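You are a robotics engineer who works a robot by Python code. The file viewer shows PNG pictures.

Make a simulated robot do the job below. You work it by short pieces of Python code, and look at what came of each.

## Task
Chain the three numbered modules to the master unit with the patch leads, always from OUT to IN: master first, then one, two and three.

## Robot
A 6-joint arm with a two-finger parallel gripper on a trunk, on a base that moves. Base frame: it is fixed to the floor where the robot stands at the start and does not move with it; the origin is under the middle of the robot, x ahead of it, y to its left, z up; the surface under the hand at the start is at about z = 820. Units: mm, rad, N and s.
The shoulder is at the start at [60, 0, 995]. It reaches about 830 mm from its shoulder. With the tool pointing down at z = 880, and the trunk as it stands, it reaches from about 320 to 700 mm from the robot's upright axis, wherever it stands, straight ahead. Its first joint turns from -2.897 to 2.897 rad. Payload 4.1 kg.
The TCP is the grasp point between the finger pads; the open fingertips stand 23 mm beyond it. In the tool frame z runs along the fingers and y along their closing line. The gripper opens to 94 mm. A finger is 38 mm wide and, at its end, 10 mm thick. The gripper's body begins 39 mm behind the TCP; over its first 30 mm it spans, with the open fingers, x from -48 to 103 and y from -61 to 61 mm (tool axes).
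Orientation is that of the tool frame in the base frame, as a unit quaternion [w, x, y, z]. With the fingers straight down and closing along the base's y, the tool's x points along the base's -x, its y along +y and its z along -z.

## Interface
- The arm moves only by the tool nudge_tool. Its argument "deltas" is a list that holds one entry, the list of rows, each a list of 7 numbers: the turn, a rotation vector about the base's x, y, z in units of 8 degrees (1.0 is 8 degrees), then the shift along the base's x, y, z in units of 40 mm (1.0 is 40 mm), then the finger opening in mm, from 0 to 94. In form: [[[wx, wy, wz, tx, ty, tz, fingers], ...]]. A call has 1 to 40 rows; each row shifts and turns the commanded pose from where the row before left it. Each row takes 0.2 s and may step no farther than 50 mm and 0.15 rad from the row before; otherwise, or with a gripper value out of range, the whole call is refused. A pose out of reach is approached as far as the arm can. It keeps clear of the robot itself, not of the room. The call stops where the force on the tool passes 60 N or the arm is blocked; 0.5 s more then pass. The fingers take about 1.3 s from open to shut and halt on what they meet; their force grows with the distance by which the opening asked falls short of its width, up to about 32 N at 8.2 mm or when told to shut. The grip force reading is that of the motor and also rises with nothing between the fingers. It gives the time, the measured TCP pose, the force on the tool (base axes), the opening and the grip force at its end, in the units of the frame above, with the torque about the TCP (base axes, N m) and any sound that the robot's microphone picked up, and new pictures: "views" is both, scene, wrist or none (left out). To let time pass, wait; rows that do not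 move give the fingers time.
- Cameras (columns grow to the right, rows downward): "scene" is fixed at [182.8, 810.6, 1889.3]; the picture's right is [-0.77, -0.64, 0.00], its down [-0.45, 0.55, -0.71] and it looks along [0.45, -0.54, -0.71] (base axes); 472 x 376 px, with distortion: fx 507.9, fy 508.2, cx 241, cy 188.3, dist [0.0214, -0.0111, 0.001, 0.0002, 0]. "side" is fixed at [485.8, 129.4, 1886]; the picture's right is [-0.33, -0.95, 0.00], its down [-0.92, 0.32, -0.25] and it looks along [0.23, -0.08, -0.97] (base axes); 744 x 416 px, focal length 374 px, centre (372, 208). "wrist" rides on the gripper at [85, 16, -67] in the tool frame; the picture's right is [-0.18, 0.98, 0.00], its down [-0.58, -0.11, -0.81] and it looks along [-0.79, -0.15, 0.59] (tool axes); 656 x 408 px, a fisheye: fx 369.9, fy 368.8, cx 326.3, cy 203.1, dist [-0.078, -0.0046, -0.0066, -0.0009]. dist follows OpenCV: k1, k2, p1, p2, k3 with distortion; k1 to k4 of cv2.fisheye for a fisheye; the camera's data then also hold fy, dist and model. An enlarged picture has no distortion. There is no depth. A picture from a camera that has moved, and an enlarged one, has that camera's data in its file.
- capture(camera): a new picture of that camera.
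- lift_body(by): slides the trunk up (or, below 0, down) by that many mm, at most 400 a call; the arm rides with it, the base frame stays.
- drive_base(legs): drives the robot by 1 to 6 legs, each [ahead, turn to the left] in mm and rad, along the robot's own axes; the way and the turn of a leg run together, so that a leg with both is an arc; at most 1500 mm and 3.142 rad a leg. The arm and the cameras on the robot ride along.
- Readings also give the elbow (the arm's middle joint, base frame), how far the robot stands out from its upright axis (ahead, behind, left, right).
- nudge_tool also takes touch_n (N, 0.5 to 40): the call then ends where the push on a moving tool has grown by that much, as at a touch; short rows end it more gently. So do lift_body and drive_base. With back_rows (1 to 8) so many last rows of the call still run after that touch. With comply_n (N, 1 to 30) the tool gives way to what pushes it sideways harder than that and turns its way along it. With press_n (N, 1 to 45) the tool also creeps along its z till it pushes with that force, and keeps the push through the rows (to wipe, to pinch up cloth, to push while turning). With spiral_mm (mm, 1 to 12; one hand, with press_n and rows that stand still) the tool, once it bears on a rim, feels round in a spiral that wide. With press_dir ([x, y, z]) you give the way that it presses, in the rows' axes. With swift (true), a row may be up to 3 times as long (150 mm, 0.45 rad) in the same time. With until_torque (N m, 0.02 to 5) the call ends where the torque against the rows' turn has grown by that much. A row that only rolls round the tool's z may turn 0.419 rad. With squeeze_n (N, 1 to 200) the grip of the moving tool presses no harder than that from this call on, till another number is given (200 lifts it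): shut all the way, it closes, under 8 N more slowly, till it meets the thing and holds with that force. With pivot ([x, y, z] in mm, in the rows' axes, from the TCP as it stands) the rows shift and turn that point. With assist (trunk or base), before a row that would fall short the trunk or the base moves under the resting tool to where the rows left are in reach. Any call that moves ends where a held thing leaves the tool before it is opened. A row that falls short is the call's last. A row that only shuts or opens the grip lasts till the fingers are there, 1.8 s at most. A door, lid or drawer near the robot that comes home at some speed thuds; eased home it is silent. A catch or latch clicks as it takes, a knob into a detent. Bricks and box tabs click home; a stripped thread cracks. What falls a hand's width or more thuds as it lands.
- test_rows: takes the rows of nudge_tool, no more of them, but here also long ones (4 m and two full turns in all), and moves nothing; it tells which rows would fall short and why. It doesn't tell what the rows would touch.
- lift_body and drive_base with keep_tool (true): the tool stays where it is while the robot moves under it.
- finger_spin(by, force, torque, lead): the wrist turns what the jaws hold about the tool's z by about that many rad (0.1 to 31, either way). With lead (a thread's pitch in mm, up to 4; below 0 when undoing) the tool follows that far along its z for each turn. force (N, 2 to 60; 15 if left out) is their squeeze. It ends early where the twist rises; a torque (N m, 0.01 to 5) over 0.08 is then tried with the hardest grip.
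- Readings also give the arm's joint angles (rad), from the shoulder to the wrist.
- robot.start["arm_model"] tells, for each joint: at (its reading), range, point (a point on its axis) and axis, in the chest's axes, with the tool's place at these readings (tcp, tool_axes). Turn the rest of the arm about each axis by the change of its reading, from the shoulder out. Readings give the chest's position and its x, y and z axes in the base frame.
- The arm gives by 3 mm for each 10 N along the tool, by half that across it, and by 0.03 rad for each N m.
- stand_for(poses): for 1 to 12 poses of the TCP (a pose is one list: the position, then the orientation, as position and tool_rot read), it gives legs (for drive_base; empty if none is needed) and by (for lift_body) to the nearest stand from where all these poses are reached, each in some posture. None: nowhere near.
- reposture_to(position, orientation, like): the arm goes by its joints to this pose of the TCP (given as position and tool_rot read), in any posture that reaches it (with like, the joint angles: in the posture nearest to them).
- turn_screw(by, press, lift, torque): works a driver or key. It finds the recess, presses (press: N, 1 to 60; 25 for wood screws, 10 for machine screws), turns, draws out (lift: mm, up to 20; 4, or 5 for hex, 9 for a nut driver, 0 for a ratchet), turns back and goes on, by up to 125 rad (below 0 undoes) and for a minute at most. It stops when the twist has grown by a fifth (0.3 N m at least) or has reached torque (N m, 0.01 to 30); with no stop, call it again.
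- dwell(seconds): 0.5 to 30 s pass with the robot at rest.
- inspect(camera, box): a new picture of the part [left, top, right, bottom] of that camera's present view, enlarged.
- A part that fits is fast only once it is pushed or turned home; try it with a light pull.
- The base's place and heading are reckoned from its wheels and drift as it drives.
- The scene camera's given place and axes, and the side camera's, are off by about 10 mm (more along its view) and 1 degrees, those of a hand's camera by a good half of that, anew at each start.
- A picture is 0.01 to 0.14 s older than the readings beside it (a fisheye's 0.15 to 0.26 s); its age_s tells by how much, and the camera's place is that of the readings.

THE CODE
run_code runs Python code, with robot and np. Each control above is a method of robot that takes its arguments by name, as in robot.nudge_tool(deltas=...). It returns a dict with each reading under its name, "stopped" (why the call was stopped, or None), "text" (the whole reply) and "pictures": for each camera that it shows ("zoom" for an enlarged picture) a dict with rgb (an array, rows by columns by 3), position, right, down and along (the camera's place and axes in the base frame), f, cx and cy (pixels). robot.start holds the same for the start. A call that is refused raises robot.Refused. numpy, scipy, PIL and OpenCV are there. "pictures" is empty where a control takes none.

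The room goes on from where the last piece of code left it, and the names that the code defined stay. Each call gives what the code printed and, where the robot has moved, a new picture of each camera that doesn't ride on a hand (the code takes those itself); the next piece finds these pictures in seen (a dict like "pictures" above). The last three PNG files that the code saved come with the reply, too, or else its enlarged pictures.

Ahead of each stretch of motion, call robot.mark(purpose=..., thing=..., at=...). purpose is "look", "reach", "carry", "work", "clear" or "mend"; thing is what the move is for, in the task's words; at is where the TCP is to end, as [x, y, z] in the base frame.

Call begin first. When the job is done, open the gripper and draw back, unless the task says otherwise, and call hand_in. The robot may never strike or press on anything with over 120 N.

Request:
begin()

```text
The code runs in /workdir/runs/start0.
time_s: 0.0
position: [397.3, -161.8, 1076.4]
tool_rot: [0.0, 0.0, 1.0, 0.0]
wrist_force: [0.0, 1.1, -0.3]
ft_torque: [0.03, -0.03, 0.05]
finger_gap: 94.3
gripper_force: 0.1
joint angles: [0.447, 0.014, 0.0, 1.82, 0.0, 1.307, -0.447]
elbow: [95.1, -17.9, 1306.5]
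trunk travel left (down, up): [-425.0, 165.0]
robot x, y, heading: [3.7, 0.5, -0.004]
stands out: [448.0, 255.0, 271.0, 268.0]
chest position: [0.7, 0.2, 994.6]
chest axes: [[1.0, 0.0, 0.0], [0.0, 1.0, 0.0], [0.0, 0.0, 1.0]]
at 0 s; pictures: scene, side
```

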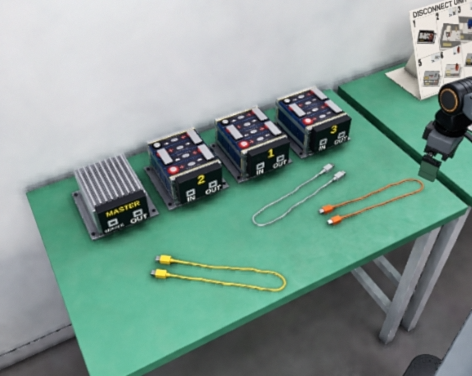

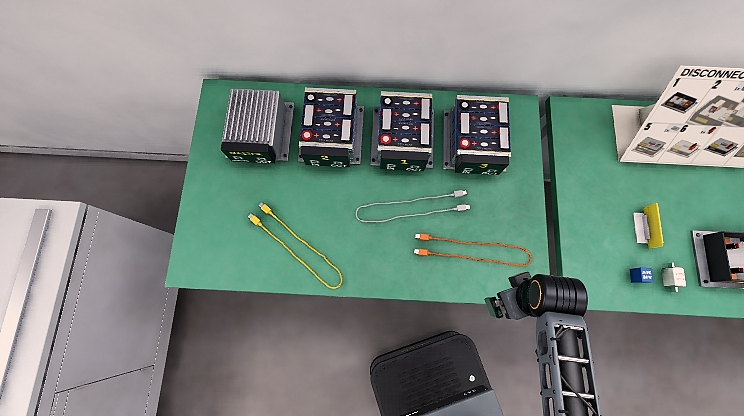

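```python
from PIL import Image
import json
print(robot.start.keys())
print(robot.start['arm_model'])
print(robot.start['text'])
for k,v in robot.start['pictures'].items():
    print(k,{a:b for a,b in v.items() if a!='rgb'})
r=robot.inspect(camera='scene',box=[60,130,240,260]); z1=r['pictures']['zoom']
print({a:b for a,b in z1.items() if a!='rgb'}, z1['rgb'].shape)
r=robot.inspect(camera='scene',box=[200,70,380,200]); z2=r['pictures']['zoom']
r=robot.capture(camera='wrist'); w0=r['pictures']['wrist']
print({a:b for a,b in w0.items() if a!='rgb'})
Image.fromarray(z1['rgb']).save('a.png');Image.fromarray(z2['rgb']).save('b.png');Image.fromarray(w0['rgb']).save('c.png')
```

```text
dict_keys(['stopped', 'text', 'time_s', 'position', 'tool_rot', 'wrist_force', 'ft_torque', 'finger_gap', 'gripper_force', 'joint angles', 'elbow', 'trunk travel left (down, up)', 'robot x, y, heading', 'stands out', 'chest position', 'chest axes', 'pictures', 'arm_model'])
{'at': [0.4468, 0.01326, 0.0, 1.82055, 0.0, 1.3076, -0.4468], 'range': [[-2.86234, 2.86234], [-1.46608, 2.05949], [0.0, 0.0], [0.03491, 2.56563], [-2.86234, 2.86234], [-2.00713, 2.00713], [-3.00197, 3.00197]], 'point': [[60.0, 0.0, -160.8], [60.0, 0.0, 0.1], [61.1, -0.6, 93.7], [96.4, -17.5, 311.7], [198.8, -66.5, 318.7], [398.2, -162.1, 259.1], [398.2, -162.1, 189.1]], 'axis': [[0.0, 0.0, -1.0], [0.4321, 0.9018, 0.0], [0.0, 0.0, 0.0], [0.4321, 0.9018, 0.0], [0.8708, -0.4172, -0.2601], [0.4321, 0.9018, 0.0], [0.0, 0.0, -1.0]], 'slides': [False, False, False, False, False, False, False], 'tcp': [398.2, -162.1, 82.1], 'tool_axes': [[-1.0, 0.0, 0.0], [0.0, 1.0, 0.0], [0.0, 0.0, -1.0]]}
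time_s: 0.0
position: [397.3, -161.8, 1076.4]
tool_rot: [0.0, 0.0, 1.0, 0.0]
wrist_force: [0.0, 1.1, -0.3]
ft_torque: [0.03, -0.03, 0.05]
finger_gap: 94.3
gripper_force: 0.1
joint angles: [0.447, 0.014, 0.0, 1.82, 0.0, 1.307, -0.447]
elbow: [95.1, -17.9, 1306.5]
trunk travel left (down, up): [-425.0, 165.0]
robot x, y, heading: [3.7, 0.5, -0.004]
stands out: [448.0, 255.0, 271.0, 268.0]
chest position: [0.7, 0.2, 994.6]
chest axes: [[1.0, 0.0, 0.0], [0.0, 1.0, 0.0], [0.0, 0.0, 1.0]]
scene {'position': array([ 182.8,  810.6, 1889.3]), 'right': array([-0.7698, -0.6383,  0.    ]), 'down': array([-0.4524,  0.5455, -0.7055]), 'along': array([ 0.4503, -0.5431, -0.7087]), 'f': 507.9, 'cx': 241.0, 'cy': 188.3, 'fy': 508.2, 'dist': array([ 0.0214, -0.0111,  0.001 ,  0.0002,  0.    ]), 'model': 'radial', 'age_s': 0.036}
wrist {'position': array([ 314. , -148.3, 1142.8]), 'right': array([1.843e-01, 9.829e-01, 5.000e-04]), 'down': array([ 0.5821, -0.1095,  0.8057]), 'along': array([ 0.7919, -0.1482, -0.5923]), 'f': 369.9, 'cx': 326.3, 'cy': 203.1, 'fy': 368.8, 'dist': array([-0.078 , -0.0046, -0.0066, -0.0009]), 'model': 'fisheye', 'age_s': 0.241}
side {'position': array([ 485.8,  129.4, 1886. ]), 'right': array([-0.3262, -0.9453,  0.    ]), 'down': array([-0.9157,  0.3159, -0.2485]), 'along': array([ 0.2349, -0.081 , -0.9686]), 'f': 373.6, 'cx': 372.0, 'cy': 208.0, 'age_s': 0.031}
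{'position': array([ 182.8,  810.6, 1889.3]), 'right': array([-0.7698, -0.6383,  0.    ]), 'down': array([-0.4524,  0.5455, -0.7055]), 'along': array([ 0.4503, -0.5431, -0.7087]), 'f': 1334.6, 'cx': 474.4, 'cy': 170.5, 'age_s': 0.036} (376, 472, 3)
{'position': array([ 314. , -148.3, 1142.8]), 'right': array([1.843e-01, 9.829e-01, 5.000e-04]), 'down': array([ 0.5821, -0.1095,  0.8057]), 'along': array([ 0.7919, -0.1482, -0.5923]), 'f': 369.9, 'cx': 326.3, 'cy': 203.1, 'fy': 368.8, 'dist': array([-0.078 , -0.0046, -0.0066, -0.0009]), 'model': 'fisheye', 'age_s': 0.241}
at 0 s; pictures: a.png, b.png, c.png
```

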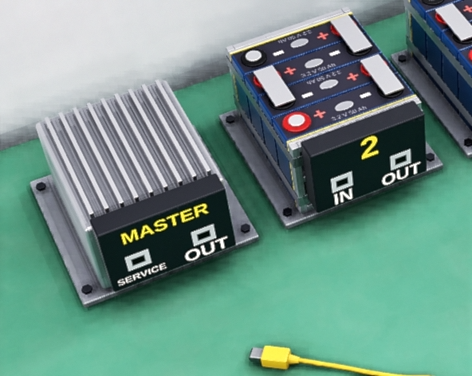

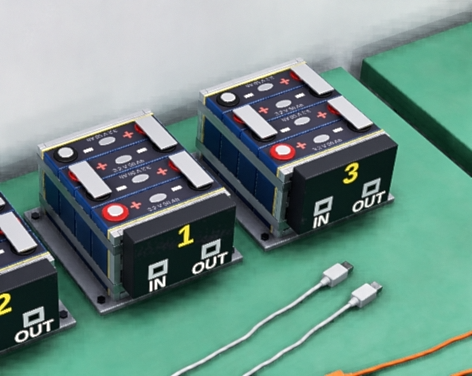

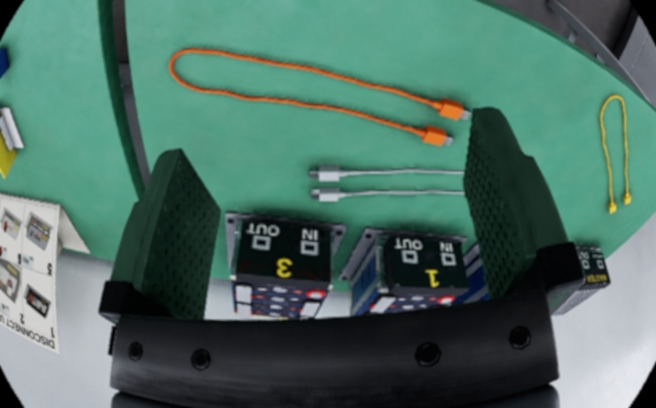

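```python
import cv2
def ray(p,u,v):
    f=p['f']; fy=p.get('fy',f)
    K=np.array([[f,0,p['cx']],[0,fy,p['cy']],[0,0,1.]])
    pt=np.array([[[u,v]]],float)
    if p.get('model')=='fisheye':
        n=cv2.fisheye.undistortPoints(pt,K,np.array(p['dist'],float))[0,0]
    elif p.get('model')=='radial':
        n=cv2.undistortPoints(pt,K,np.array(p['dist'],float))[0,0]
    else: n=np.array([(u-p['cx'])/f,(v-p['cy'])/fy])
    d=n[0]*np.array(p['right'])+n[1]*np.array(p['down'])+np.array(p['along'])
    return np.array(p['position'],float),d/np.linalg.norm(d)
def onz(p,u,v,z):
    o,d=ray(p,u,v); return o+d*(z-o[2])/d[2]
def proj(p,X):
    X=np.atleast_2d(np.array(X,float))-np.array(p['position'])
    c=np.stack([X@np.array(p['right']),X@np.array(p['down']),X@np.array(p['along'])],1)
    f=p['f']; fy=p.get('fy',f)
    K=np.array([[f,0,p['cx']],[0,fy,p['cy']],[0,0,1.]])
    if p.get('model')=='fisheye':
        r=np.hypot(c[:,0],c[:,1]); th=np.arctan2(r,c[:,2]); k=p['dist']
        td=th*(1+k[0]*th**2+k[1]*th**4+k[2]*th**6+k[3]*th**8)
        return np.stack([p['cx']+f*td*c[:,0]/np.maximum(r,1e-9),p['cy']+fy*td*c[:,1]/np.maximum(r,1e-9)],1)
    if p.get('model')=='radial':
        return cv2.projectPoints(c,np.zeros(3),np.zeros(3),K,np.array(p['dist'],float))[0][:,0]
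    return np.stack([p['cx']+f*c[:,0]/c[:,2],p['cy']+fy*c[:,1]/c[:,2]],1)
def tri(*obs):
    A=np.zeros((3,3));b=np.zeros(3);R=[]
    for p,u,v in obs:
        o,d=ray(p,u,v);M=np.eye(3)-np.outer(d,d);A+=M;b+=M@o;R.append((o,M))
    X=np.linalg.solve(A,b)
    return X,[round(float(np.linalg.norm(M@(X-o))),1) for o,M in R]
def zoom(cam,box,name=None,scale=1):
    z=robot.inspect(camera=cam,box=box)['pictures']['zoom']
    if name:
        im=Image.fromarray(z['rgb'])
        if scale!=1: im=im.resize((im.width*scale,im.height*scale),Image.BICUBIC)
        im.save(name)
    return z
np.set_printoptions(precision=2,suppress=True)
s1=zoom('side',[210,100,370,190],'a.png')
s2=zoom('side',[365,110,525,200],'b.png')
s3=zoom('side',[345,175,545,287],'c.png')
```

```text
at 0 s; pictures: a.png, b.png, c.png
```

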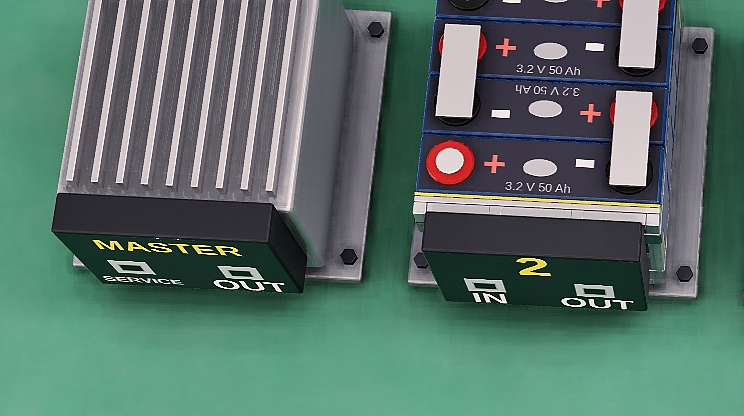

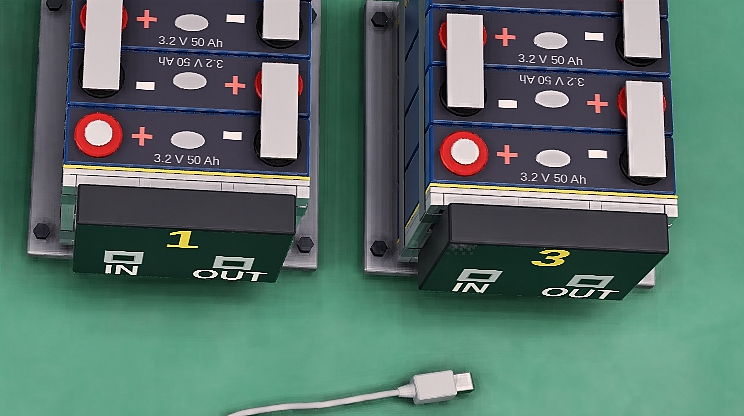

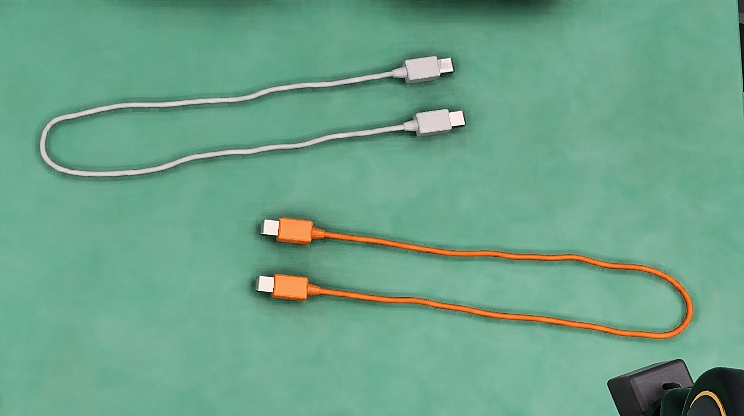

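```python
s4=zoom('side',[430,180,490,214],'a.png')
s5=zoom('side',[400,228,460,262],'b.png')
s6=zoom('side',[235,195,295,229],'c.png')
for s in (s4,s5,s6): print(s['f'],s['cx'],s['cy'])
```

```text
4570.8 -704.7 342.6
4570.8 -337.6 -244.7
4570.8 1681.2 159.1
at 0 s; pictures: a.png, b.png, c.png
```

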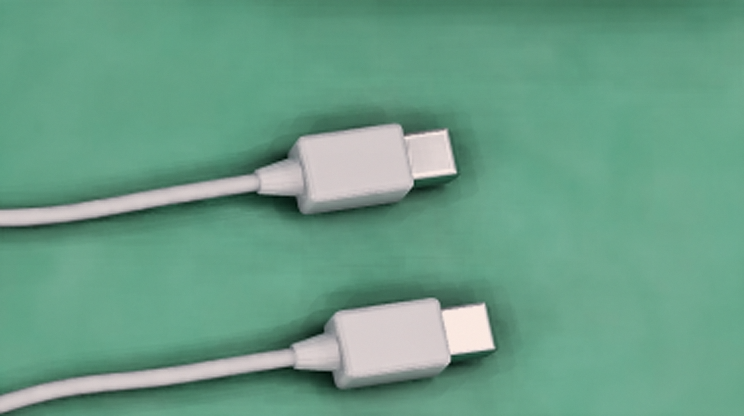

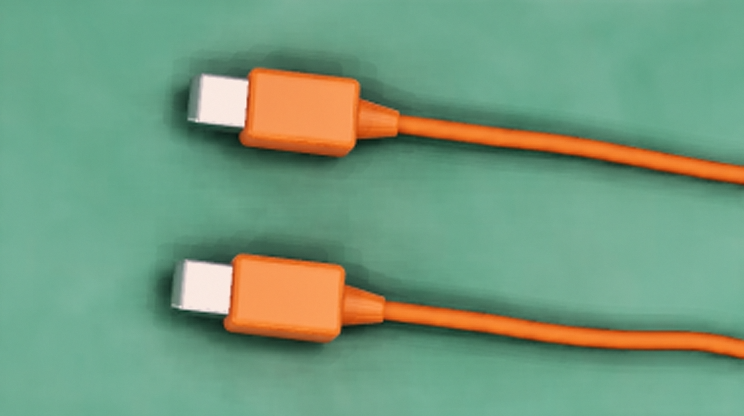

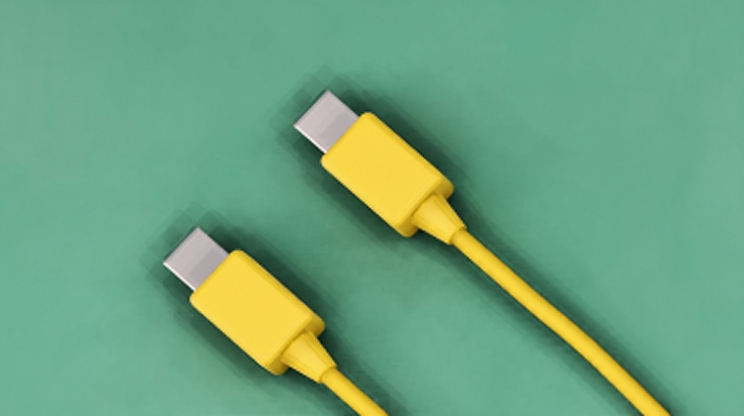

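```python
c4=zoom('scene',[300,150,370,206],'a.png',2)
c5=zoom('scene',[300,185,370,241],'b.png',2)
c6=zoom('scene',[135,238,205,294],'c.png',2)
```

```text
at 0 s; pictures: a.png, b.png, c.png
```

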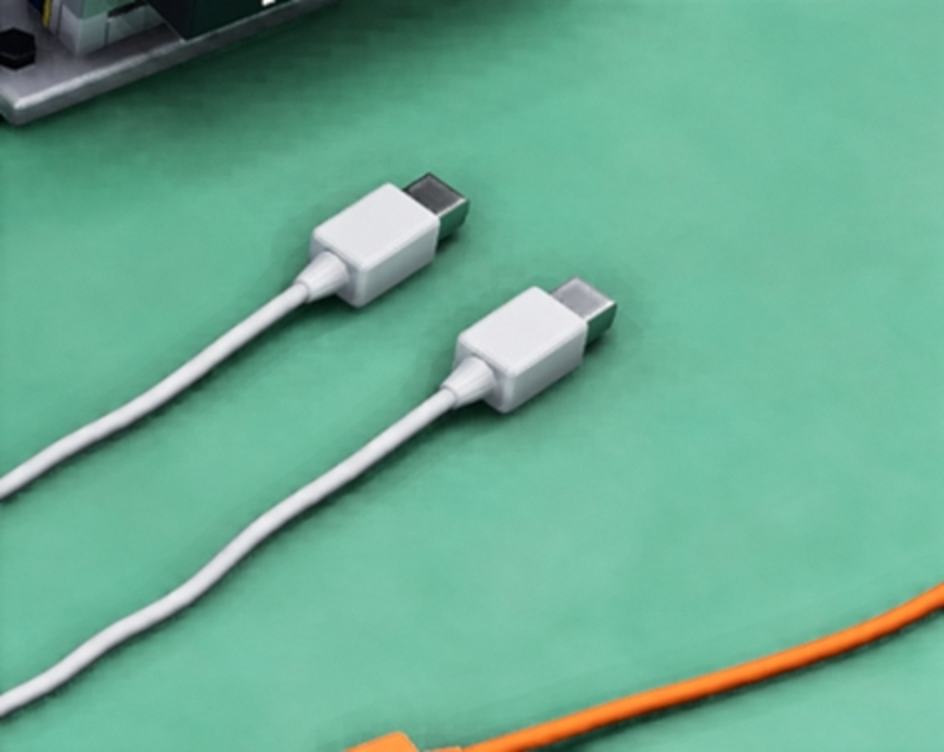

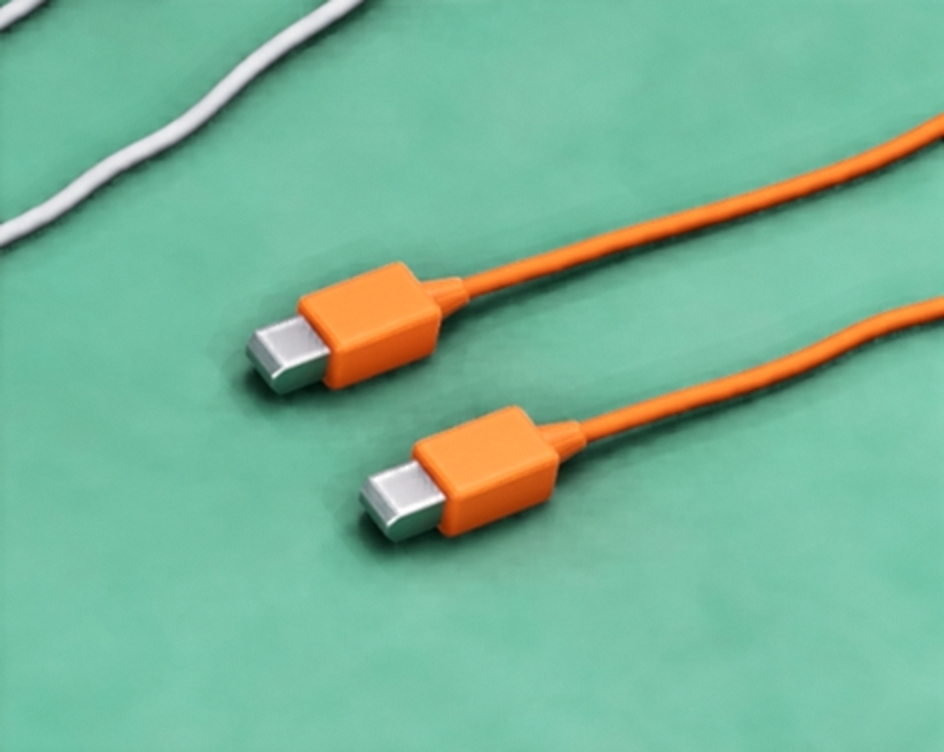

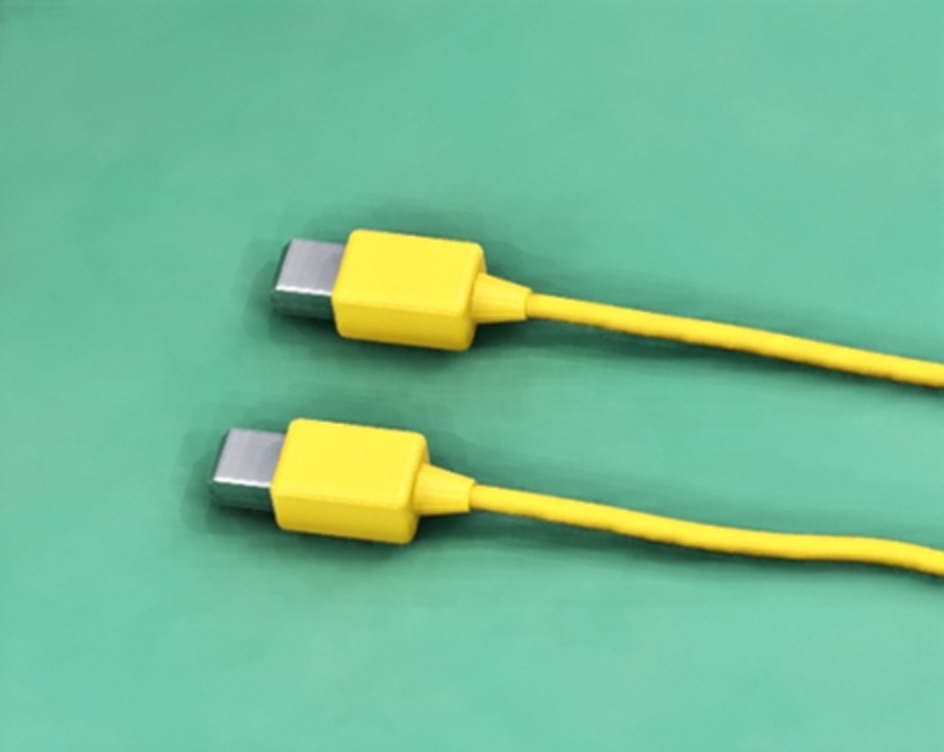

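```python
w1=zoom('wrist',[230,205,340,275],'a.png')
w2=zoom('wrist',[290,150,390,212],'b.png')
w3=zoom('wrist',[400,90,500,152],'c.png')
for s in (w1,w2,w3): print({a:b for a,b in s.items() if a!='rgb'})
```

```text
{'position': array([ 314. , -148.3, 1142.8]), 'right': array([0.18, 0.98, 0.  ]), 'down': array([ 0.58, -0.11,  0.81]), 'along': array([ 0.79, -0.15, -0.59]), 'f': 2115.7, 'cx': 576.4, 'cy': 106.2, 'age_s': 0.241}
{'position': array([ 314. , -148.3, 1142.8]), 'right': array([0.18, 0.98, 0.  ]), 'down': array([ 0.58, -0.11,  0.81]), 'along': array([ 0.79, -0.15, -0.59]), 'f': 2383.6, 'cx': 236.3, 'cy': 473.7, 'age_s': 0.241}
{'position': array([ 314. , -148.3, 1142.8]), 'right': array([0.18, 0.98, 0.  ]), 'down': array([ 0.58, -0.11,  0.81]), 'along': array([ 0.79, -0.15, -0.59]), 'f': 1929.5, 'cx': -394.1, 'cy': 807.5, 'age_s': 0.241}
at 0 s; pictures: a.png, b.png, c.png
```

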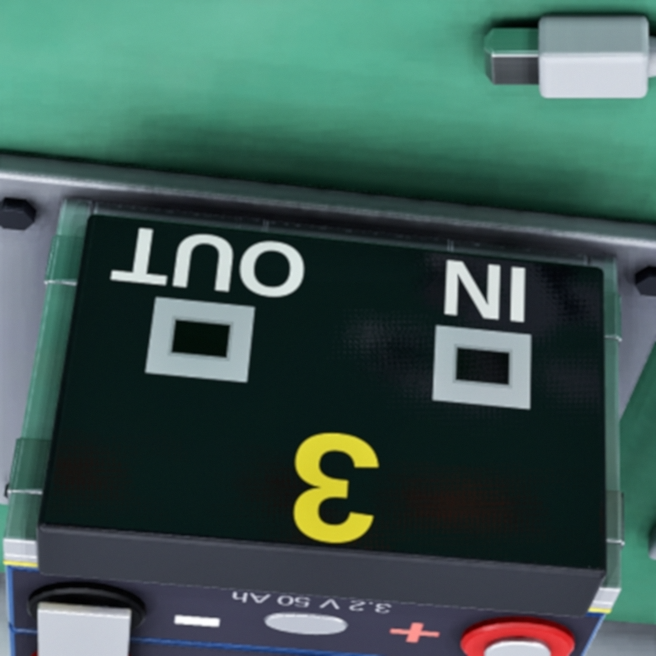

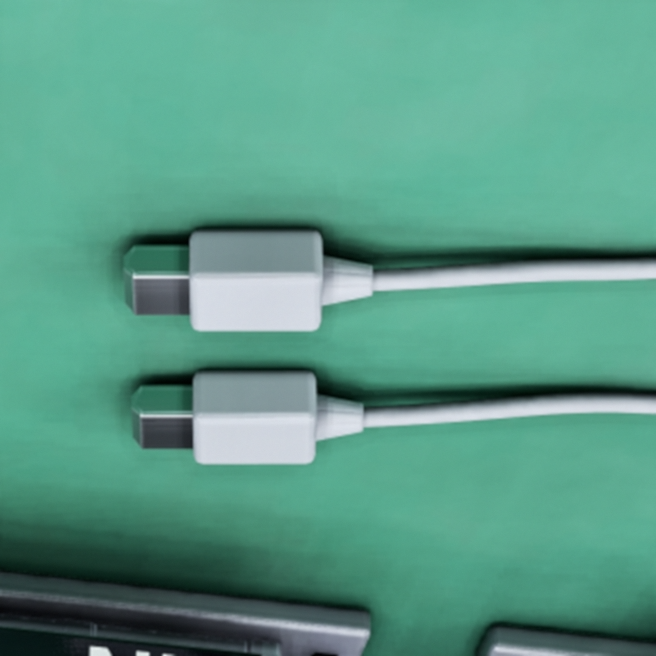

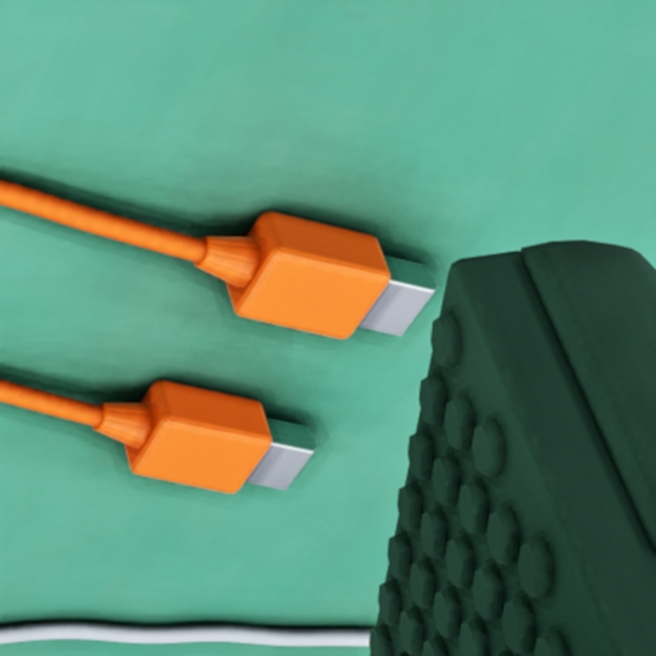

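```python
S={'Ms':((z1,138,260),(s1,131,268)),'Mo':((z1,204,234),(s1,239,273)),'2i':((z1,342,181),(s1,485,285)),'2o':((z1,401,160),(s1,594,291)),
'1i':((z2,158,269),(s2,124,257)),'1o':((z2,211,248),(s2,234,263)),'3i':((z2,323,206),(s2,480,275)),'3o':((z2,371,188),(s2,590,281))}
for k,o in S.items(): print(k,*tri(*o))
print(tri((w1,482,367),S['3i'][0]),tri((w1,482,367),S['3i'][1]))
print(tri((w1,200,339),S['3o'][0]),tri((w1,200,339),S['3o'][1]))
# plug body top centres
P={'wA':((c4,375/2,225/2),(s4,355,162),(w2,256,440)),'wB':((c4,521/2,331/2),(s4,391,336),(w2,256,304)),
'oA':((c5,370/2,303/2),(s5,304,107),(w3,203,453)),'oB':((c5,486/2,450/2),(s5,288,293),(w3,313,290)),
'yA':((c6,411/2,272/2),(s6,382,166)),'yB':((c6,350/2,463/2),(s6,252,306))}
for k,o in P.items(): print(k,*tri(*o), tri(*o[:2]), tri(*o[1:]) if len(o)>2 else '')
side0=robot.start['pictures']['side']
for uv in [(165,287),(203,79),(538,96),(547,305),(550,97),(564,308),(744,318)]: print(uv,onz(side0,*uv,820))
```

```text
Ms [987.1  357.65 898.61] [0.2, 0.2]
Mo [960.   295.21 902.85] [0.1, 0.1]
2i [902.65 156.05 906.11] [0.2, 0.2]
2o [876.69  94.68 906.58] [0.4, 0.4]
1i [819.13 -42.31 912.19] [0.1, 0.1]
1o [ 792.67 -102.3   916.45] [0.1, 0.1]
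3i [ 736.43 -237.15  919.51] [0.7, 0.7]
3o [ 710.84 -296.52  921.72] [1.0, 1.0]
(array([ 744.33, -253.73,  898.87]), [4.3, 4.3]) (array([ 743.8 , -249.19,  894.25]), [2.5, 2.5])
(array([ 718.72, -315.27,  899.58]), [4.7, 4.7]) (array([ 717.91, -310.45,  894.97]), [2.3, 2.3])
wA [ 695.83 -213.2   853.05] [5.1, 5.6, 3.7] (array([ 691.53, -202.25,  870.54]), [1.4, 1.4]) (array([ 698.27, -213.09,  846.1 ]), [3.2, 3.2])
wB [ 653.31 -205.2   853.11] [4.5, 5.8, 3.6] (array([ 649.95, -194.9 ,  869.17]), [2.0, 2.0]) (array([ 656.14, -205.24,  845.77]), [3.5, 3.5])
oA [609.22 -75.42 850.54] [4.0, 6.3, 3.4] (array([606.21, -67.31, 865.06]), [2.4, 2.4]) (array([612.76, -73.94, 842.48]), [3.5, 3.5])
oB [570.28 -57.1  849.76] [4.0, 6.6, 3.5] (array([567.62, -49.28, 863.56]), [3.0, 3.0]) (array([574.16, -55.25, 840.99]), [3.7, 3.7])
yA [832.61 329.66 850.5 ] [1.9, 1.9] (array([832.61, 329.66, 850.5 ]), [1.9, 1.9]) 
yB [810.37 367.08 849.55] [1.8, 1.8] (array([810.37, 367.08, 849.55]), [1.8, 1.8]) 
(165, 287) [717.56 661.34 820.  ]
(203, 79) [1329.43  416.23  820.  ]
(538, 96) [ 920.35 -580.85  820.  ]
(547, 305) [ 325.2  -326.43  820.  ]
(550, 97) [ 904.62 -615.49  820.  ]
(564, 308) [ 302.65 -367.24  820.  ]
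(744, 318) [ 117.92 -821.46  820.  ]
at 0 s; pictures: none, as the robot has not moved
```

```python
g1=zoom('scene',[392,70,472,200],'a.png',2)
g2=zoom('side',[470,260,600,335],'b.png')
g3=zoom('scene',[200,180,472,376],'c.png',2)
print(g1['rgb'].shape,g2['rgb'].shape)
```

```text
(376, 472, 3) (416, 744, 3)
at 0 s; pictures: a.png, b.png, c.png
```

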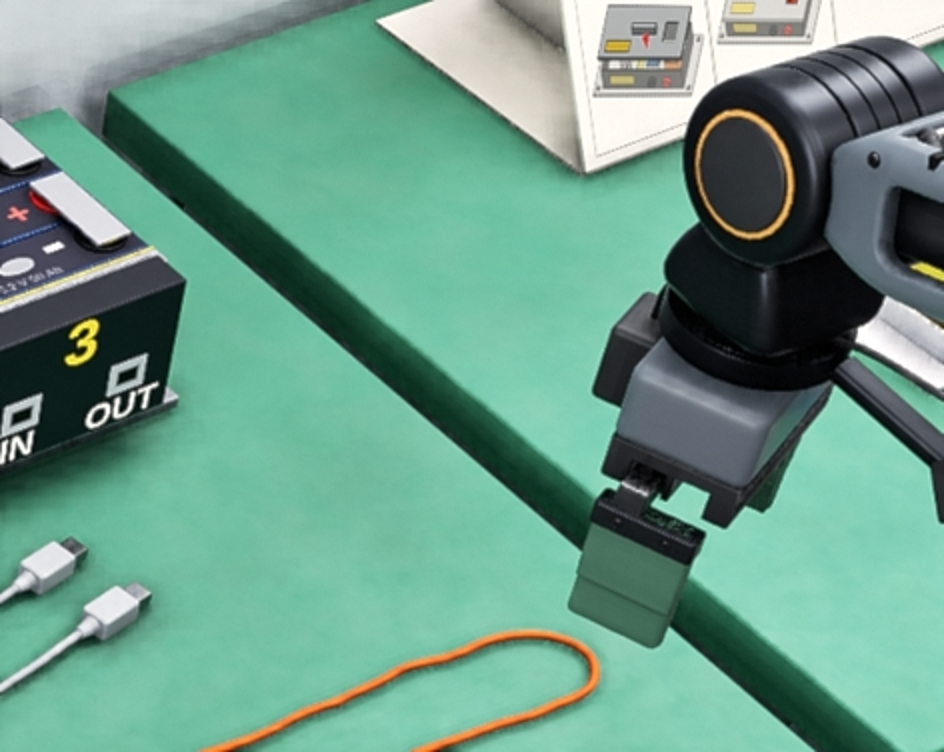

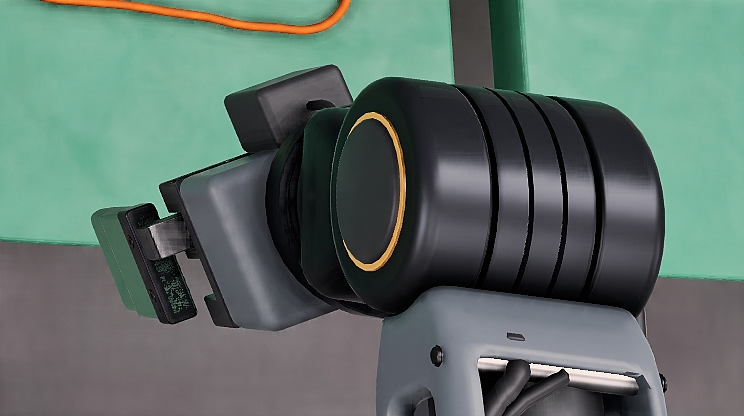

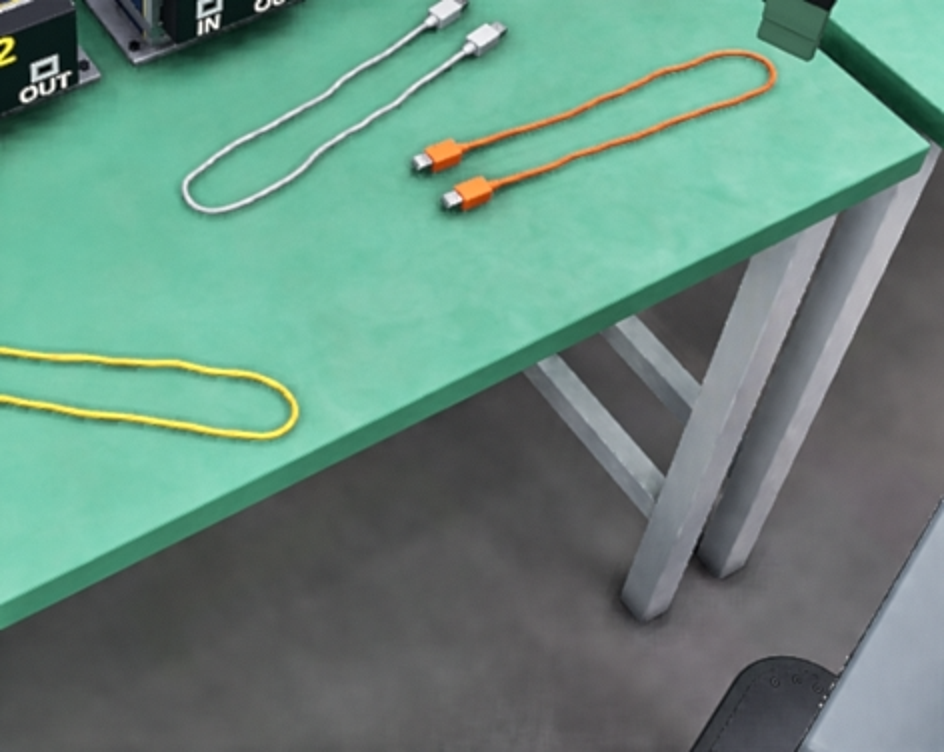

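```python
w4=zoom('wrist',[350,215,480,300],'a.png')
w5=zoom('wrist',[565,180,645,300],'b.png')
c7=zoom('scene',[235,135,305,191],'c.png',2)
```

```text
at 0 s; pictures: a.png, b.png, c.png
```

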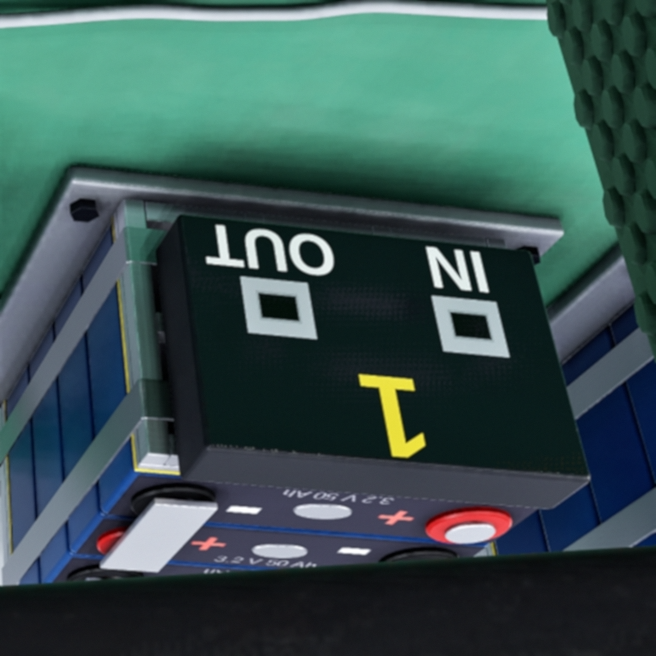

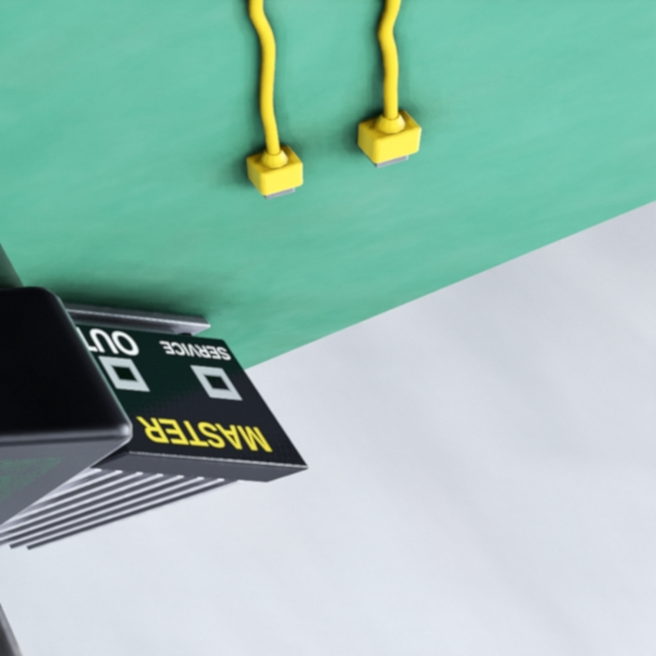

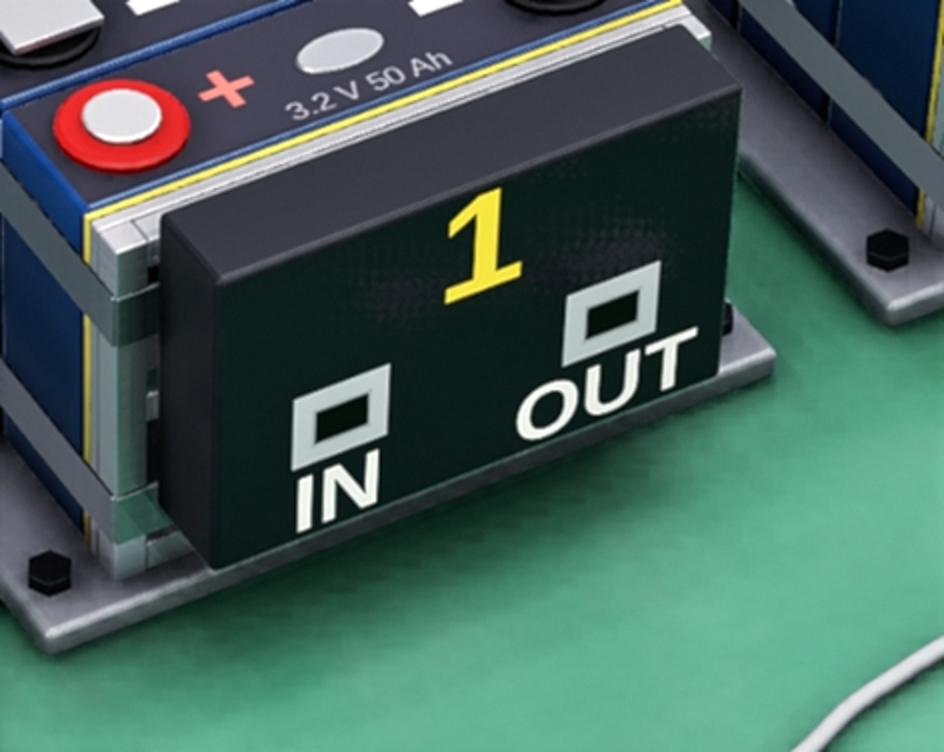

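```python
from scipy.optimize import least_squares
from scipy.spatial.transform import Rotation as Rot
def camkind(p):
    q=np.array(p['position'])
    if np.linalg.norm(q-[182.8,810.6,1889.3])<1: return 0
    if np.linalg.norm(q-[485.8,129.4,1886])<1: return 1
    return 2
def corr(p,c):
    q=dict(p); R=Rot.from_rotvec(c[3:6]).as_matrix()
    q['position']=np.array(p['position'])+c[:3]
    for k in('right','down','along'): q[k]=R@np.array(p[k])
    return q
O={k:list(v) for k,v in S.items()}; O.update({k:list(v) for k,v in P.items()})
O['3i'].append((w1,482,367));O['3o'].append((w1,200,339));O['1i'].append((w4,470,326));O['1o'].append((w4,279,307))
O['1i'][0]=(c7,341/2,417/2);O['1o'][0]=(c7,612/2,314/2)
O['Ms'].append((w5,216,382));O['Mo'].append((w5,125,374))
O['yA'].append((w5,277,176));O['yB'].append((w5,392,143))
O['p1L']=[(c7,219/2,279/2),(s2,76,223),(w4,589,477)]
O['p1R']=[(c7,740/2,88/2),(s2,296,233),(w4,207,446)]
O['t1']=[(c7,122/2,116/2),(s2,97,132),(w4,470,532)]
O['p3L']=[(s2,447,243),(w1,603,570),(z2,303,181)]
O['p3R']=[(s2,669,252),(w1,42,525),(z2,396,145)]
O['pML']=[(s1,52,231),(w5,307,467),(z1,97,233)]
O['b1L']=[(c7,47/2,650/2),(s2,27,255),(w4,563,220)]
O['f1']=[(c7,217/2,569/2),(s2,73,272),(w4,535,252)]
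keys=list(O)
X0=np.array([tri(*O[k])[0] for k in keys])
def res(x):
    C=x[:18].reshape(3,6); X=x[18:].reshape(-1,3); r=[]
    for k,Xk in zip(keys,X):
        for p,u,v in O[k]:
            o,d=ray(corr(p,C[camkind(p)]),u,v); e=Xk-o; r+=list((e-d*(e@d))/0.7)
    for i,(sp,sr) in enumerate([(8,.012),(8,.012),(4,.007)]): r+=list(C[i,:3]/sp)+list(C[i,3:]/sr)
    zs=np.array([X[keys.index(k),2] for k in S]); r+=list((zs-zs.mean())/1.0)
    zp=np.array([X[keys.index(k),2] for k in P]); r+=list((zp-zp.mean())/0.5); r.append((zp.mean()-834)/8)
    return np.array(r)
sol=least_squares(res,np.r_[np.zeros(18),X0.ravel()],x_scale=np.r_[np.tile([1,1,1,.001,.001,.001],3),np.ones(X0.size)])
C=sol.x[:18].reshape(3,6); X=dict(zip(keys,sol.x[18:].reshape(-1,3)))
print(sol.cost); print(C[:,:3],np.degrees(C[:,3:]))
d=X['Ms']-X['3o']; hd=np.arctan2(d[1],d[0])-np.pi/2; print('heading',hd)
U=np.array([np.cos(hd),np.sin(hd),0]);V=np.array([-np.sin(hd),np.cos(hd),0])
for k in keys: print(k,X[k],round(X[k]@U,1),round(X[k]@V,1))
```

```text
20.015016024293473
[[ 7.01  3.15 -9.98]
 [ 5.69 -3.9   5.94]
 [-3.18  0.19 -0.12]] [[ 0.24 -0.06 -0.2 ]
 [ 0.09  0.28  0.48]
 [ 0.21  0.12  0.32]]
heading -0.37764751041967015
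Ms [992.61 362.61 889.26] 789.0 703.1
Mo [967.41 299.37 889.97] 788.9 635.0
2i [912.03 157.64 889.09] 789.6 482.8
2o [886.41  95.05 888.6 ] 788.9 415.2
1i [830.79 -46.45 888.57] 789.4 263.2
1o [ 805.44 -109.34  888.61] 789.0 195.4
3i [ 749.86 -250.31  888.66] 789.3 43.8
3o [ 724.56 -313.11  888.56] 789.0 -23.9
wA [ 703.69 -214.32  838.78] 733.1 60.3
wB [ 660.71 -206.48  838.6 ] 690.3 51.7
oA [614.33 -73.39 838.59] 598.1 158.3
oB [574.59 -54.72 838.38] 554.3 161.0
yA [838.28 334.02 838.35] 656.0 619.6
yB [815.47 371.79 838.41] 620.9 646.3
p1L [842.94 -18.75 938.93] 790.5 293.4
p1R [ 795.99 -138.39  938.34] 790.9 164.9
t1 [894.73 -49.89 935.48] 850.1 283.5
p3L [ 763.19 -222.16  936.67] 791.3 74.9
p3R [ 715.88 -341.96  937.87] 791.5 -53.9
pML [1004.99  389.3   940.91] 790.6 732.4
b1L [872.26   2.77 829.2 ] 809.8 324.2
f1 [841.64 -17.69 857.71] 788.9 293.9
at 0 s; pictures: none, as the robot has not moved
```

```python
def cs(p): return corr(p,C[camkind(p)])
def uv(X): X=np.array(X); return np.array([X@U,X@V,X[2]])
def W(u,v,z): return U*u+V*v+np.array([0,0,z])
s7=zoom('side',[225,190,405,291],'a.png')
wh=[(393,74),(330,84),(270,90),(240,99),(180,103),(120,106),(60,119),(44,135),(44,155),(58,169),(100,174),(150,170),(200,156),(290,146),(330,137),(404,127)]
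og=[(325,235),(380,241),(440,252),(500,254),(570,257),(610,266),(655,271),(680,287),(690,308),(682,328),(655,335),(600,329),(540,319),(480,312),(420,301),(370,298),(320,291)]
for n,t in (('w',wh),('o',og)):
    Q=np.array([uv(onz(cs(s3),*p,827)) for p in t]); print(n,np.linalg.norm(np.diff(Q,axis=0),axis=1).sum()); print(Q[:,:2].round(0).tolist())
corn={'wA':(s4,[(299,138),(401,123),(413,183),(310,200)],[(449,129),(457,175)]),'wB':(s4,[(335,312),(438,297),(450,360),(345,375)],[(488,303),(496,349)]),
'oA':(s5,[(360,79),(251,67),(246,131),(355,144)],[(193,74),(188,122)]),'oB':(s5,[(345,265),(235,253),(230,317),(341,330)],[(177,259),(171,307)]),
'yA':(s6,[(445,176),(369,111),(320,159),(396,223)],[(328,90),(293,125)]),'yB':(s6,[(315,314),(238,249),(189,296),(266,361)],[(198,226),(163,262)])}
for k,(s,b,n) in corn.items():
    B=np.array([uv(onz(cs(s),*p,838.5)) for p in b]); N=np.array([uv(onz(cs(s),*p,835.5)) for p in n])
    a=(B[1]+B[2]-B[0]-B[3])/2
    print(k,B.mean(0),'len',np.linalg.norm(a).round(1),'wid',np.linalg.norm((B[0]+B[1]-B[2]-B[3])/2).round(1),'yaw',np.degrees(np.arctan2(a[1],a[0])).round(1),'nose',np.linalg.norm(N.mean(0)-B.mean(0)).round(1),np.linalg.norm(N[0]-N[1]).round(1))
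for p in [(165,287),(203,79),(538,96),(547,305)]: print(uv(onz(cs(side0),*p,825)))
```

```text
w 596.1836752206921
[[730.0, 81.0], [719.0, 132.0], [711.0, 179.0], [703.0, 203.0], [697.0, 250.0], [692.0, 298.0], [679.0, 345.0], [665.0, 356.0], [649.0, 355.0], [638.0, 344.0], [636.0, 311.0], [641.0, 272.0], [655.0, 233.0], [667.0, 162.0], [676.0, 131.0], [687.0, 73.0]]
o 589.6403382725223
[[597.0, 134.0], [595.0, 91.0], [589.0, 45.0], [590.0, -2.0], [590.0, -56.0], [585.0, -86.0], [583.0, -121.0], [571.0, -139.0], [556.0, -146.0], [540.0, -139.0], [534.0, -118.0], [536.0, -77.0], [541.0, -31.0], [544.0, 14.0], [550.0, 60.0], [550.0, 99.0], [553.0, 137.0]]
wA [733.2   60.22 838.5 ] len 25.1 wid 15.4 yaw -77.8 nose 24.7 11.6
wB [690.27  51.73 838.5 ] len 25.2 wid 15.5 yaw -78.5 nose 25.1 11.4
oA [598.67 158.32 838.5 ] len 25.5 wid 15.3 yaw 86.4 nose 26.1 11.5
oB [555.03 160.98 838.5 ] len 25.6 wid 15.0 yaw 86.6 nose 26.1 11.3
yA [656.11 619.9  838.5 ] len 24.8 wid 15.9 yaw 53.6 nose 24.7 11.6
yB [621.17 646.51 838.5 ] len 24.9 wid 15.6 yaw 54.1 nose 24.7 11.6
[419.56 877.84 825.  ]
[1076.94  879.24  825.  ]
[1073.6  -195.93  825.  ]
[ 427.91 -185.79  825.  ]
at 0 s; pictures: a.png
```

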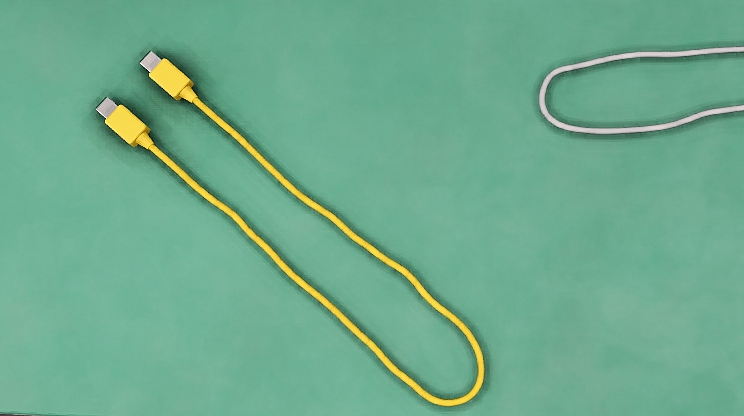

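```python
tcp=np.array([397.3,-161.8,1076.4])
for n,a,b in [('railF',(601,471),(160,186)),('railR',(727,527),(215,324)),('greyF',(614,438),(181,184)),('greyR',(738,487),(240,328)),('tipF',(569,607),(91,217)),('tipR',(660,647),(128,311)),('fingtopF',(600,490),(128,210)),('fingtopR',(706,535),(172,323)),('boxlow',(594,390),(226,97)),('boxtop',(645,293),(335,66))]:
    Xp,e=tri((cs(g1),a[0]/2,a[1]/2),(cs(g2),*b)); print(n,Xp-tcp,e)
TH=np.radians(5)
R0=np.array([[-1,0,0],[0,1,0],[0,0,-1.]])
def toolR(yaw_t,th=None):
    th=TH if th is None else th
    return Rot.from_rotvec([0,0,hd+yaw_t]).as_matrix()@Rot.from_rotvec([0,-th,0]).as_matrix()@R0
def quat(R):
    q=Rot.from_matrix(R).as_quat(); return [q[3],q[0],q[1],q[2]]
print(toolR(0)[:,2])
poses=[]
for u,v,y in [(733,60,-78),(690,52,-78),(656,620,54),(621,646,54),(598,158,86),(555,161,86)]:
    poses.append(list(W(u,v,851))+quat(toolR(np.radians(y))))
for v in (635,263,195,483,415,44): poses.append(list(W(768,v,909))+quat(toolR(0)))
r=robot.stand_for(poses=[[float(a) for a in p] for p in poses]); print(r['text'])
```

```text
railF [29.   43.04 41.67] [0.3, 0.3]
railR [-22.22  43.17  41.63] [0.8, 0.8]
greyF [28.71 40.61 57.11] [0.1, 0.1]
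greyR [-21.99  42.29  61.32] [0.7, 0.7]
tipF [ 21.42  54.06 -19.13] [0.4, 0.4]
tipR [-16.38  54.15 -18.08] [1.2, 1.2]
fingtopF [24.27 57.88 44.63] [1.2, 1.2]
fingtopR [-17.73  58.19  45.52] [2.1, 2.1]
boxlow [50.59 10.2  50.25] [0.9, 0.9]
boxtop [ 50.47 -18.88  81.26] [0.4, 0.4]
[ 0.08 -0.03 -1.  ]
legs: [[0.0, 0.38], [403.9, 0.0], [0.0, -0.38]]
by: 100.0
at 0 s; pictures: scene, side
```

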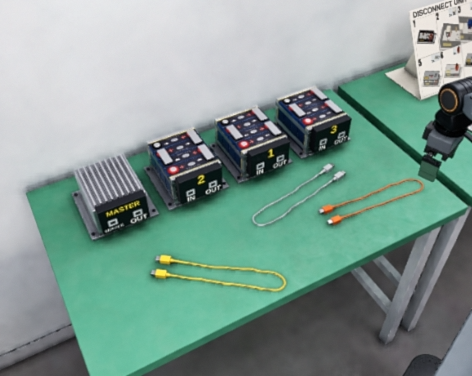

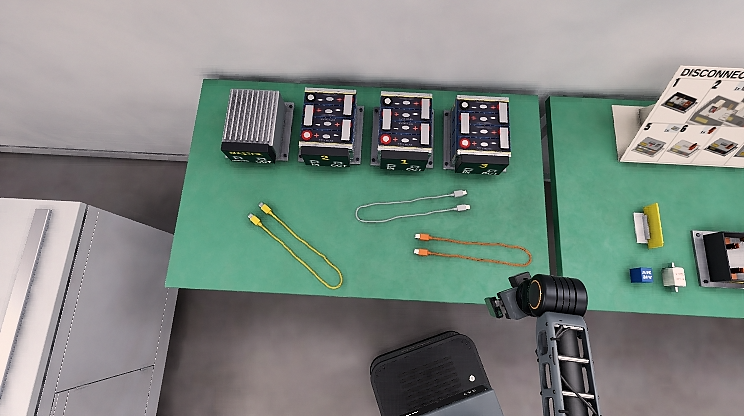

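```python
b1=zoom('side',[350,300,560,416],'a.png')
AM=robot.start['arm_model']
def fk(q):
    p=np.array(AM['tcp'],float); R=np.array(AM['tool_axes'],float).T
    for i in range(6,-1,-1):
        ax=np.array(AM['axis'][i],float)
        if np.linalg.norm(ax)<.5: continue
        Q=Rot.from_rotvec(ax/np.linalg.norm(ax)*(q[i]-AM['at'][i])).as_matrix(); o=np.array(AM['point'][i])
        p=o+Q@(p-o); R=Q@R
    return p,R
idx=[0,1,3,4,5,6]
def ik(p,R,chest,head,q0=None):
    H=Rot.from_rotvec([0,0,head]).as_matrix(); pl=H.T@(p-chest); Rl=H.T@R
    q0=np.array(AM['at']) if q0 is None else np.array(q0)
    def f(x):
        q=np.zeros(7);q[idx]=x;a,b=fk(q);return np.r_[a-pl,200*Rot.from_matrix(b@Rl.T).as_rotvec()]
    rg=np.array(AM['range'])[idx]
    s=least_squares(f,q0[idx],bounds=(rg[:,0],rg[:,1])); return s.x,round(np.sqrt(2*s.cost),1)
for u0,v0,z in [(210,330,995),(240,330,995)]:
    print(u0,v0,z)
    for P_ in poses:
        R=Rot.from_quat([P_[4],P_[5],P_[6],P_[3]]).as_matrix()
        print(uv(P_[:3]),*ik(np.array(P_[:3]),R,W(u0,v0,z),hd))
```

```text
210 330 995
[733.  60. 851.] [ 0.51  0.73  1.49 -0.09  0.86  0.91] 0.0
[690.  52. 851.] [ 0.56  0.64  1.65 -0.09  0.79  0.86] 0.0
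[656. 620. 851.] [-0.63  0.58  1.76  0.04  0.72 -0.34] 0.0
[621. 646. 851.] [-0.73  0.55  1.81  0.03  0.69 -0.24] 0.0
[598. 158. 851.] [ 0.52  0.36  2.13  0.12  0.69 -2.12] 0.0
[555. 161. 851.] [ 0.58  0.27  2.27  0.13  0.64 -2.18] 0.0
[768. 635. 909.] [-0.56  0.79  1.19 -0.05  1.08  0.59] 0.0
[768. 263. 909.] [ 0.14  0.53  1.64  0.02  0.88 -0.15] 0.0
[768. 195. 909.] [ 0.27  0.57  1.58  0.03  0.91 -0.29] 0.0
[768. 483. 909.] [-0.31  0.58  1.55 -0.03  0.92  0.33] 0.0
[768. 415. 909.] [-0.17  0.54  1.63 -0.02  0.89  0.19] 0.0
[768.  44. 909.] [ 0.53  0.76  1.25  0.05  1.05 -0.56] 0.0
240 330 995
[733.  60. 851.] [ 0.54  0.66  1.62 -0.09  0.8   0.89] 0.0
[690.  52. 851.] [ 0.6   0.58  1.76 -0.09  0.74  0.83] 0.0
[656. 620. 851.] [-0.67  0.52  1.86  0.04  0.67 -0.3 ] 0.0
[621. 646. 851.] [-0.77  0.5   1.9   0.02  0.65 -0.19] 0.0
[598. 158. 851.] [ 0.56  0.3   2.23  0.13  0.66 -2.17] 0.0
[555. 161. 851.] [ 0.63  0.22  2.36  0.13  0.62 -2.24] 0.0
[768. 635. 909.] [-0.59  0.71  1.34 -0.06  1.02  0.62] 0.0
[768. 263. 909.] [ 0.15  0.45  1.77  0.02  0.83 -0.16] 0.0
[768. 195. 909.] [ 0.29  0.49  1.71  0.03  0.86 -0.31] 0.0
[768. 483. 909.] [-0.33  0.5   1.69 -0.04  0.87  0.35] 0.0
[768. 415. 909.] [-0.19  0.46  1.76 -0.02  0.84  0.2 ] 0.0
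[768.  44. 909.] [ 0.56  0.67  1.4   0.06  0.99 -0.59] 0.0
at 0 s; pictures: a.png
```

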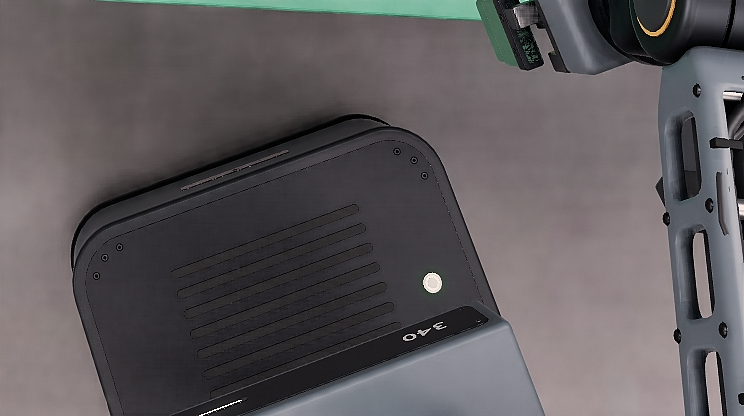

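```python
for z in (300,500,600,700,800,900): print(z,onz(cs(b1),505,320,z),onz(cs(b1),180,412,z),onz(cs(b1),235,155,z))
b2=zoom('scene',[402,300,472,376],'a.png',2)
print(onz(cs(g3),944/2,500/2,800),onz(cs(g3),810/2,730/2,800))
print(onz(cs(g3),944/2,500/2,700),onz(cs(g3),810/2,730/2,700))
print('leg',uv(onz(cs(g3),645/2,620/2,0)))
```

```text
300 [  27.21 -217.02  300.  ] [ 54.88 154.62 300.  ] [284.25   6.38 300.  ]
500 [  85.54 -173.99  500.  ] [109.73 150.96 500.  ] [310.29  21.35 500.  ]
600 [ 114.71 -152.47  600.  ] [137.16 149.13 600.  ] [323.31  28.83 600.  ]
700 [ 143.87 -130.95  700.  ] [164.59 147.3  700.  ] [336.33  36.31 700.  ]
800 [ 173.03 -109.44  800.  ] [192.01 145.47 800.  ] [349.34  43.79 800.  ]
900 [202.2  -87.92 900.  ] [219.44 143.65 900.  ] [362.36  51.28 900.  ]
[181.63 -46.72 800.  ] [182.39 167.52 800.  ]
[ 180.87 -126.44  700.  ] [181.7  107.65 700.  ]
leg [ 468.45 -152.08    0.  ]
at 0 s; pictures: a.png
```

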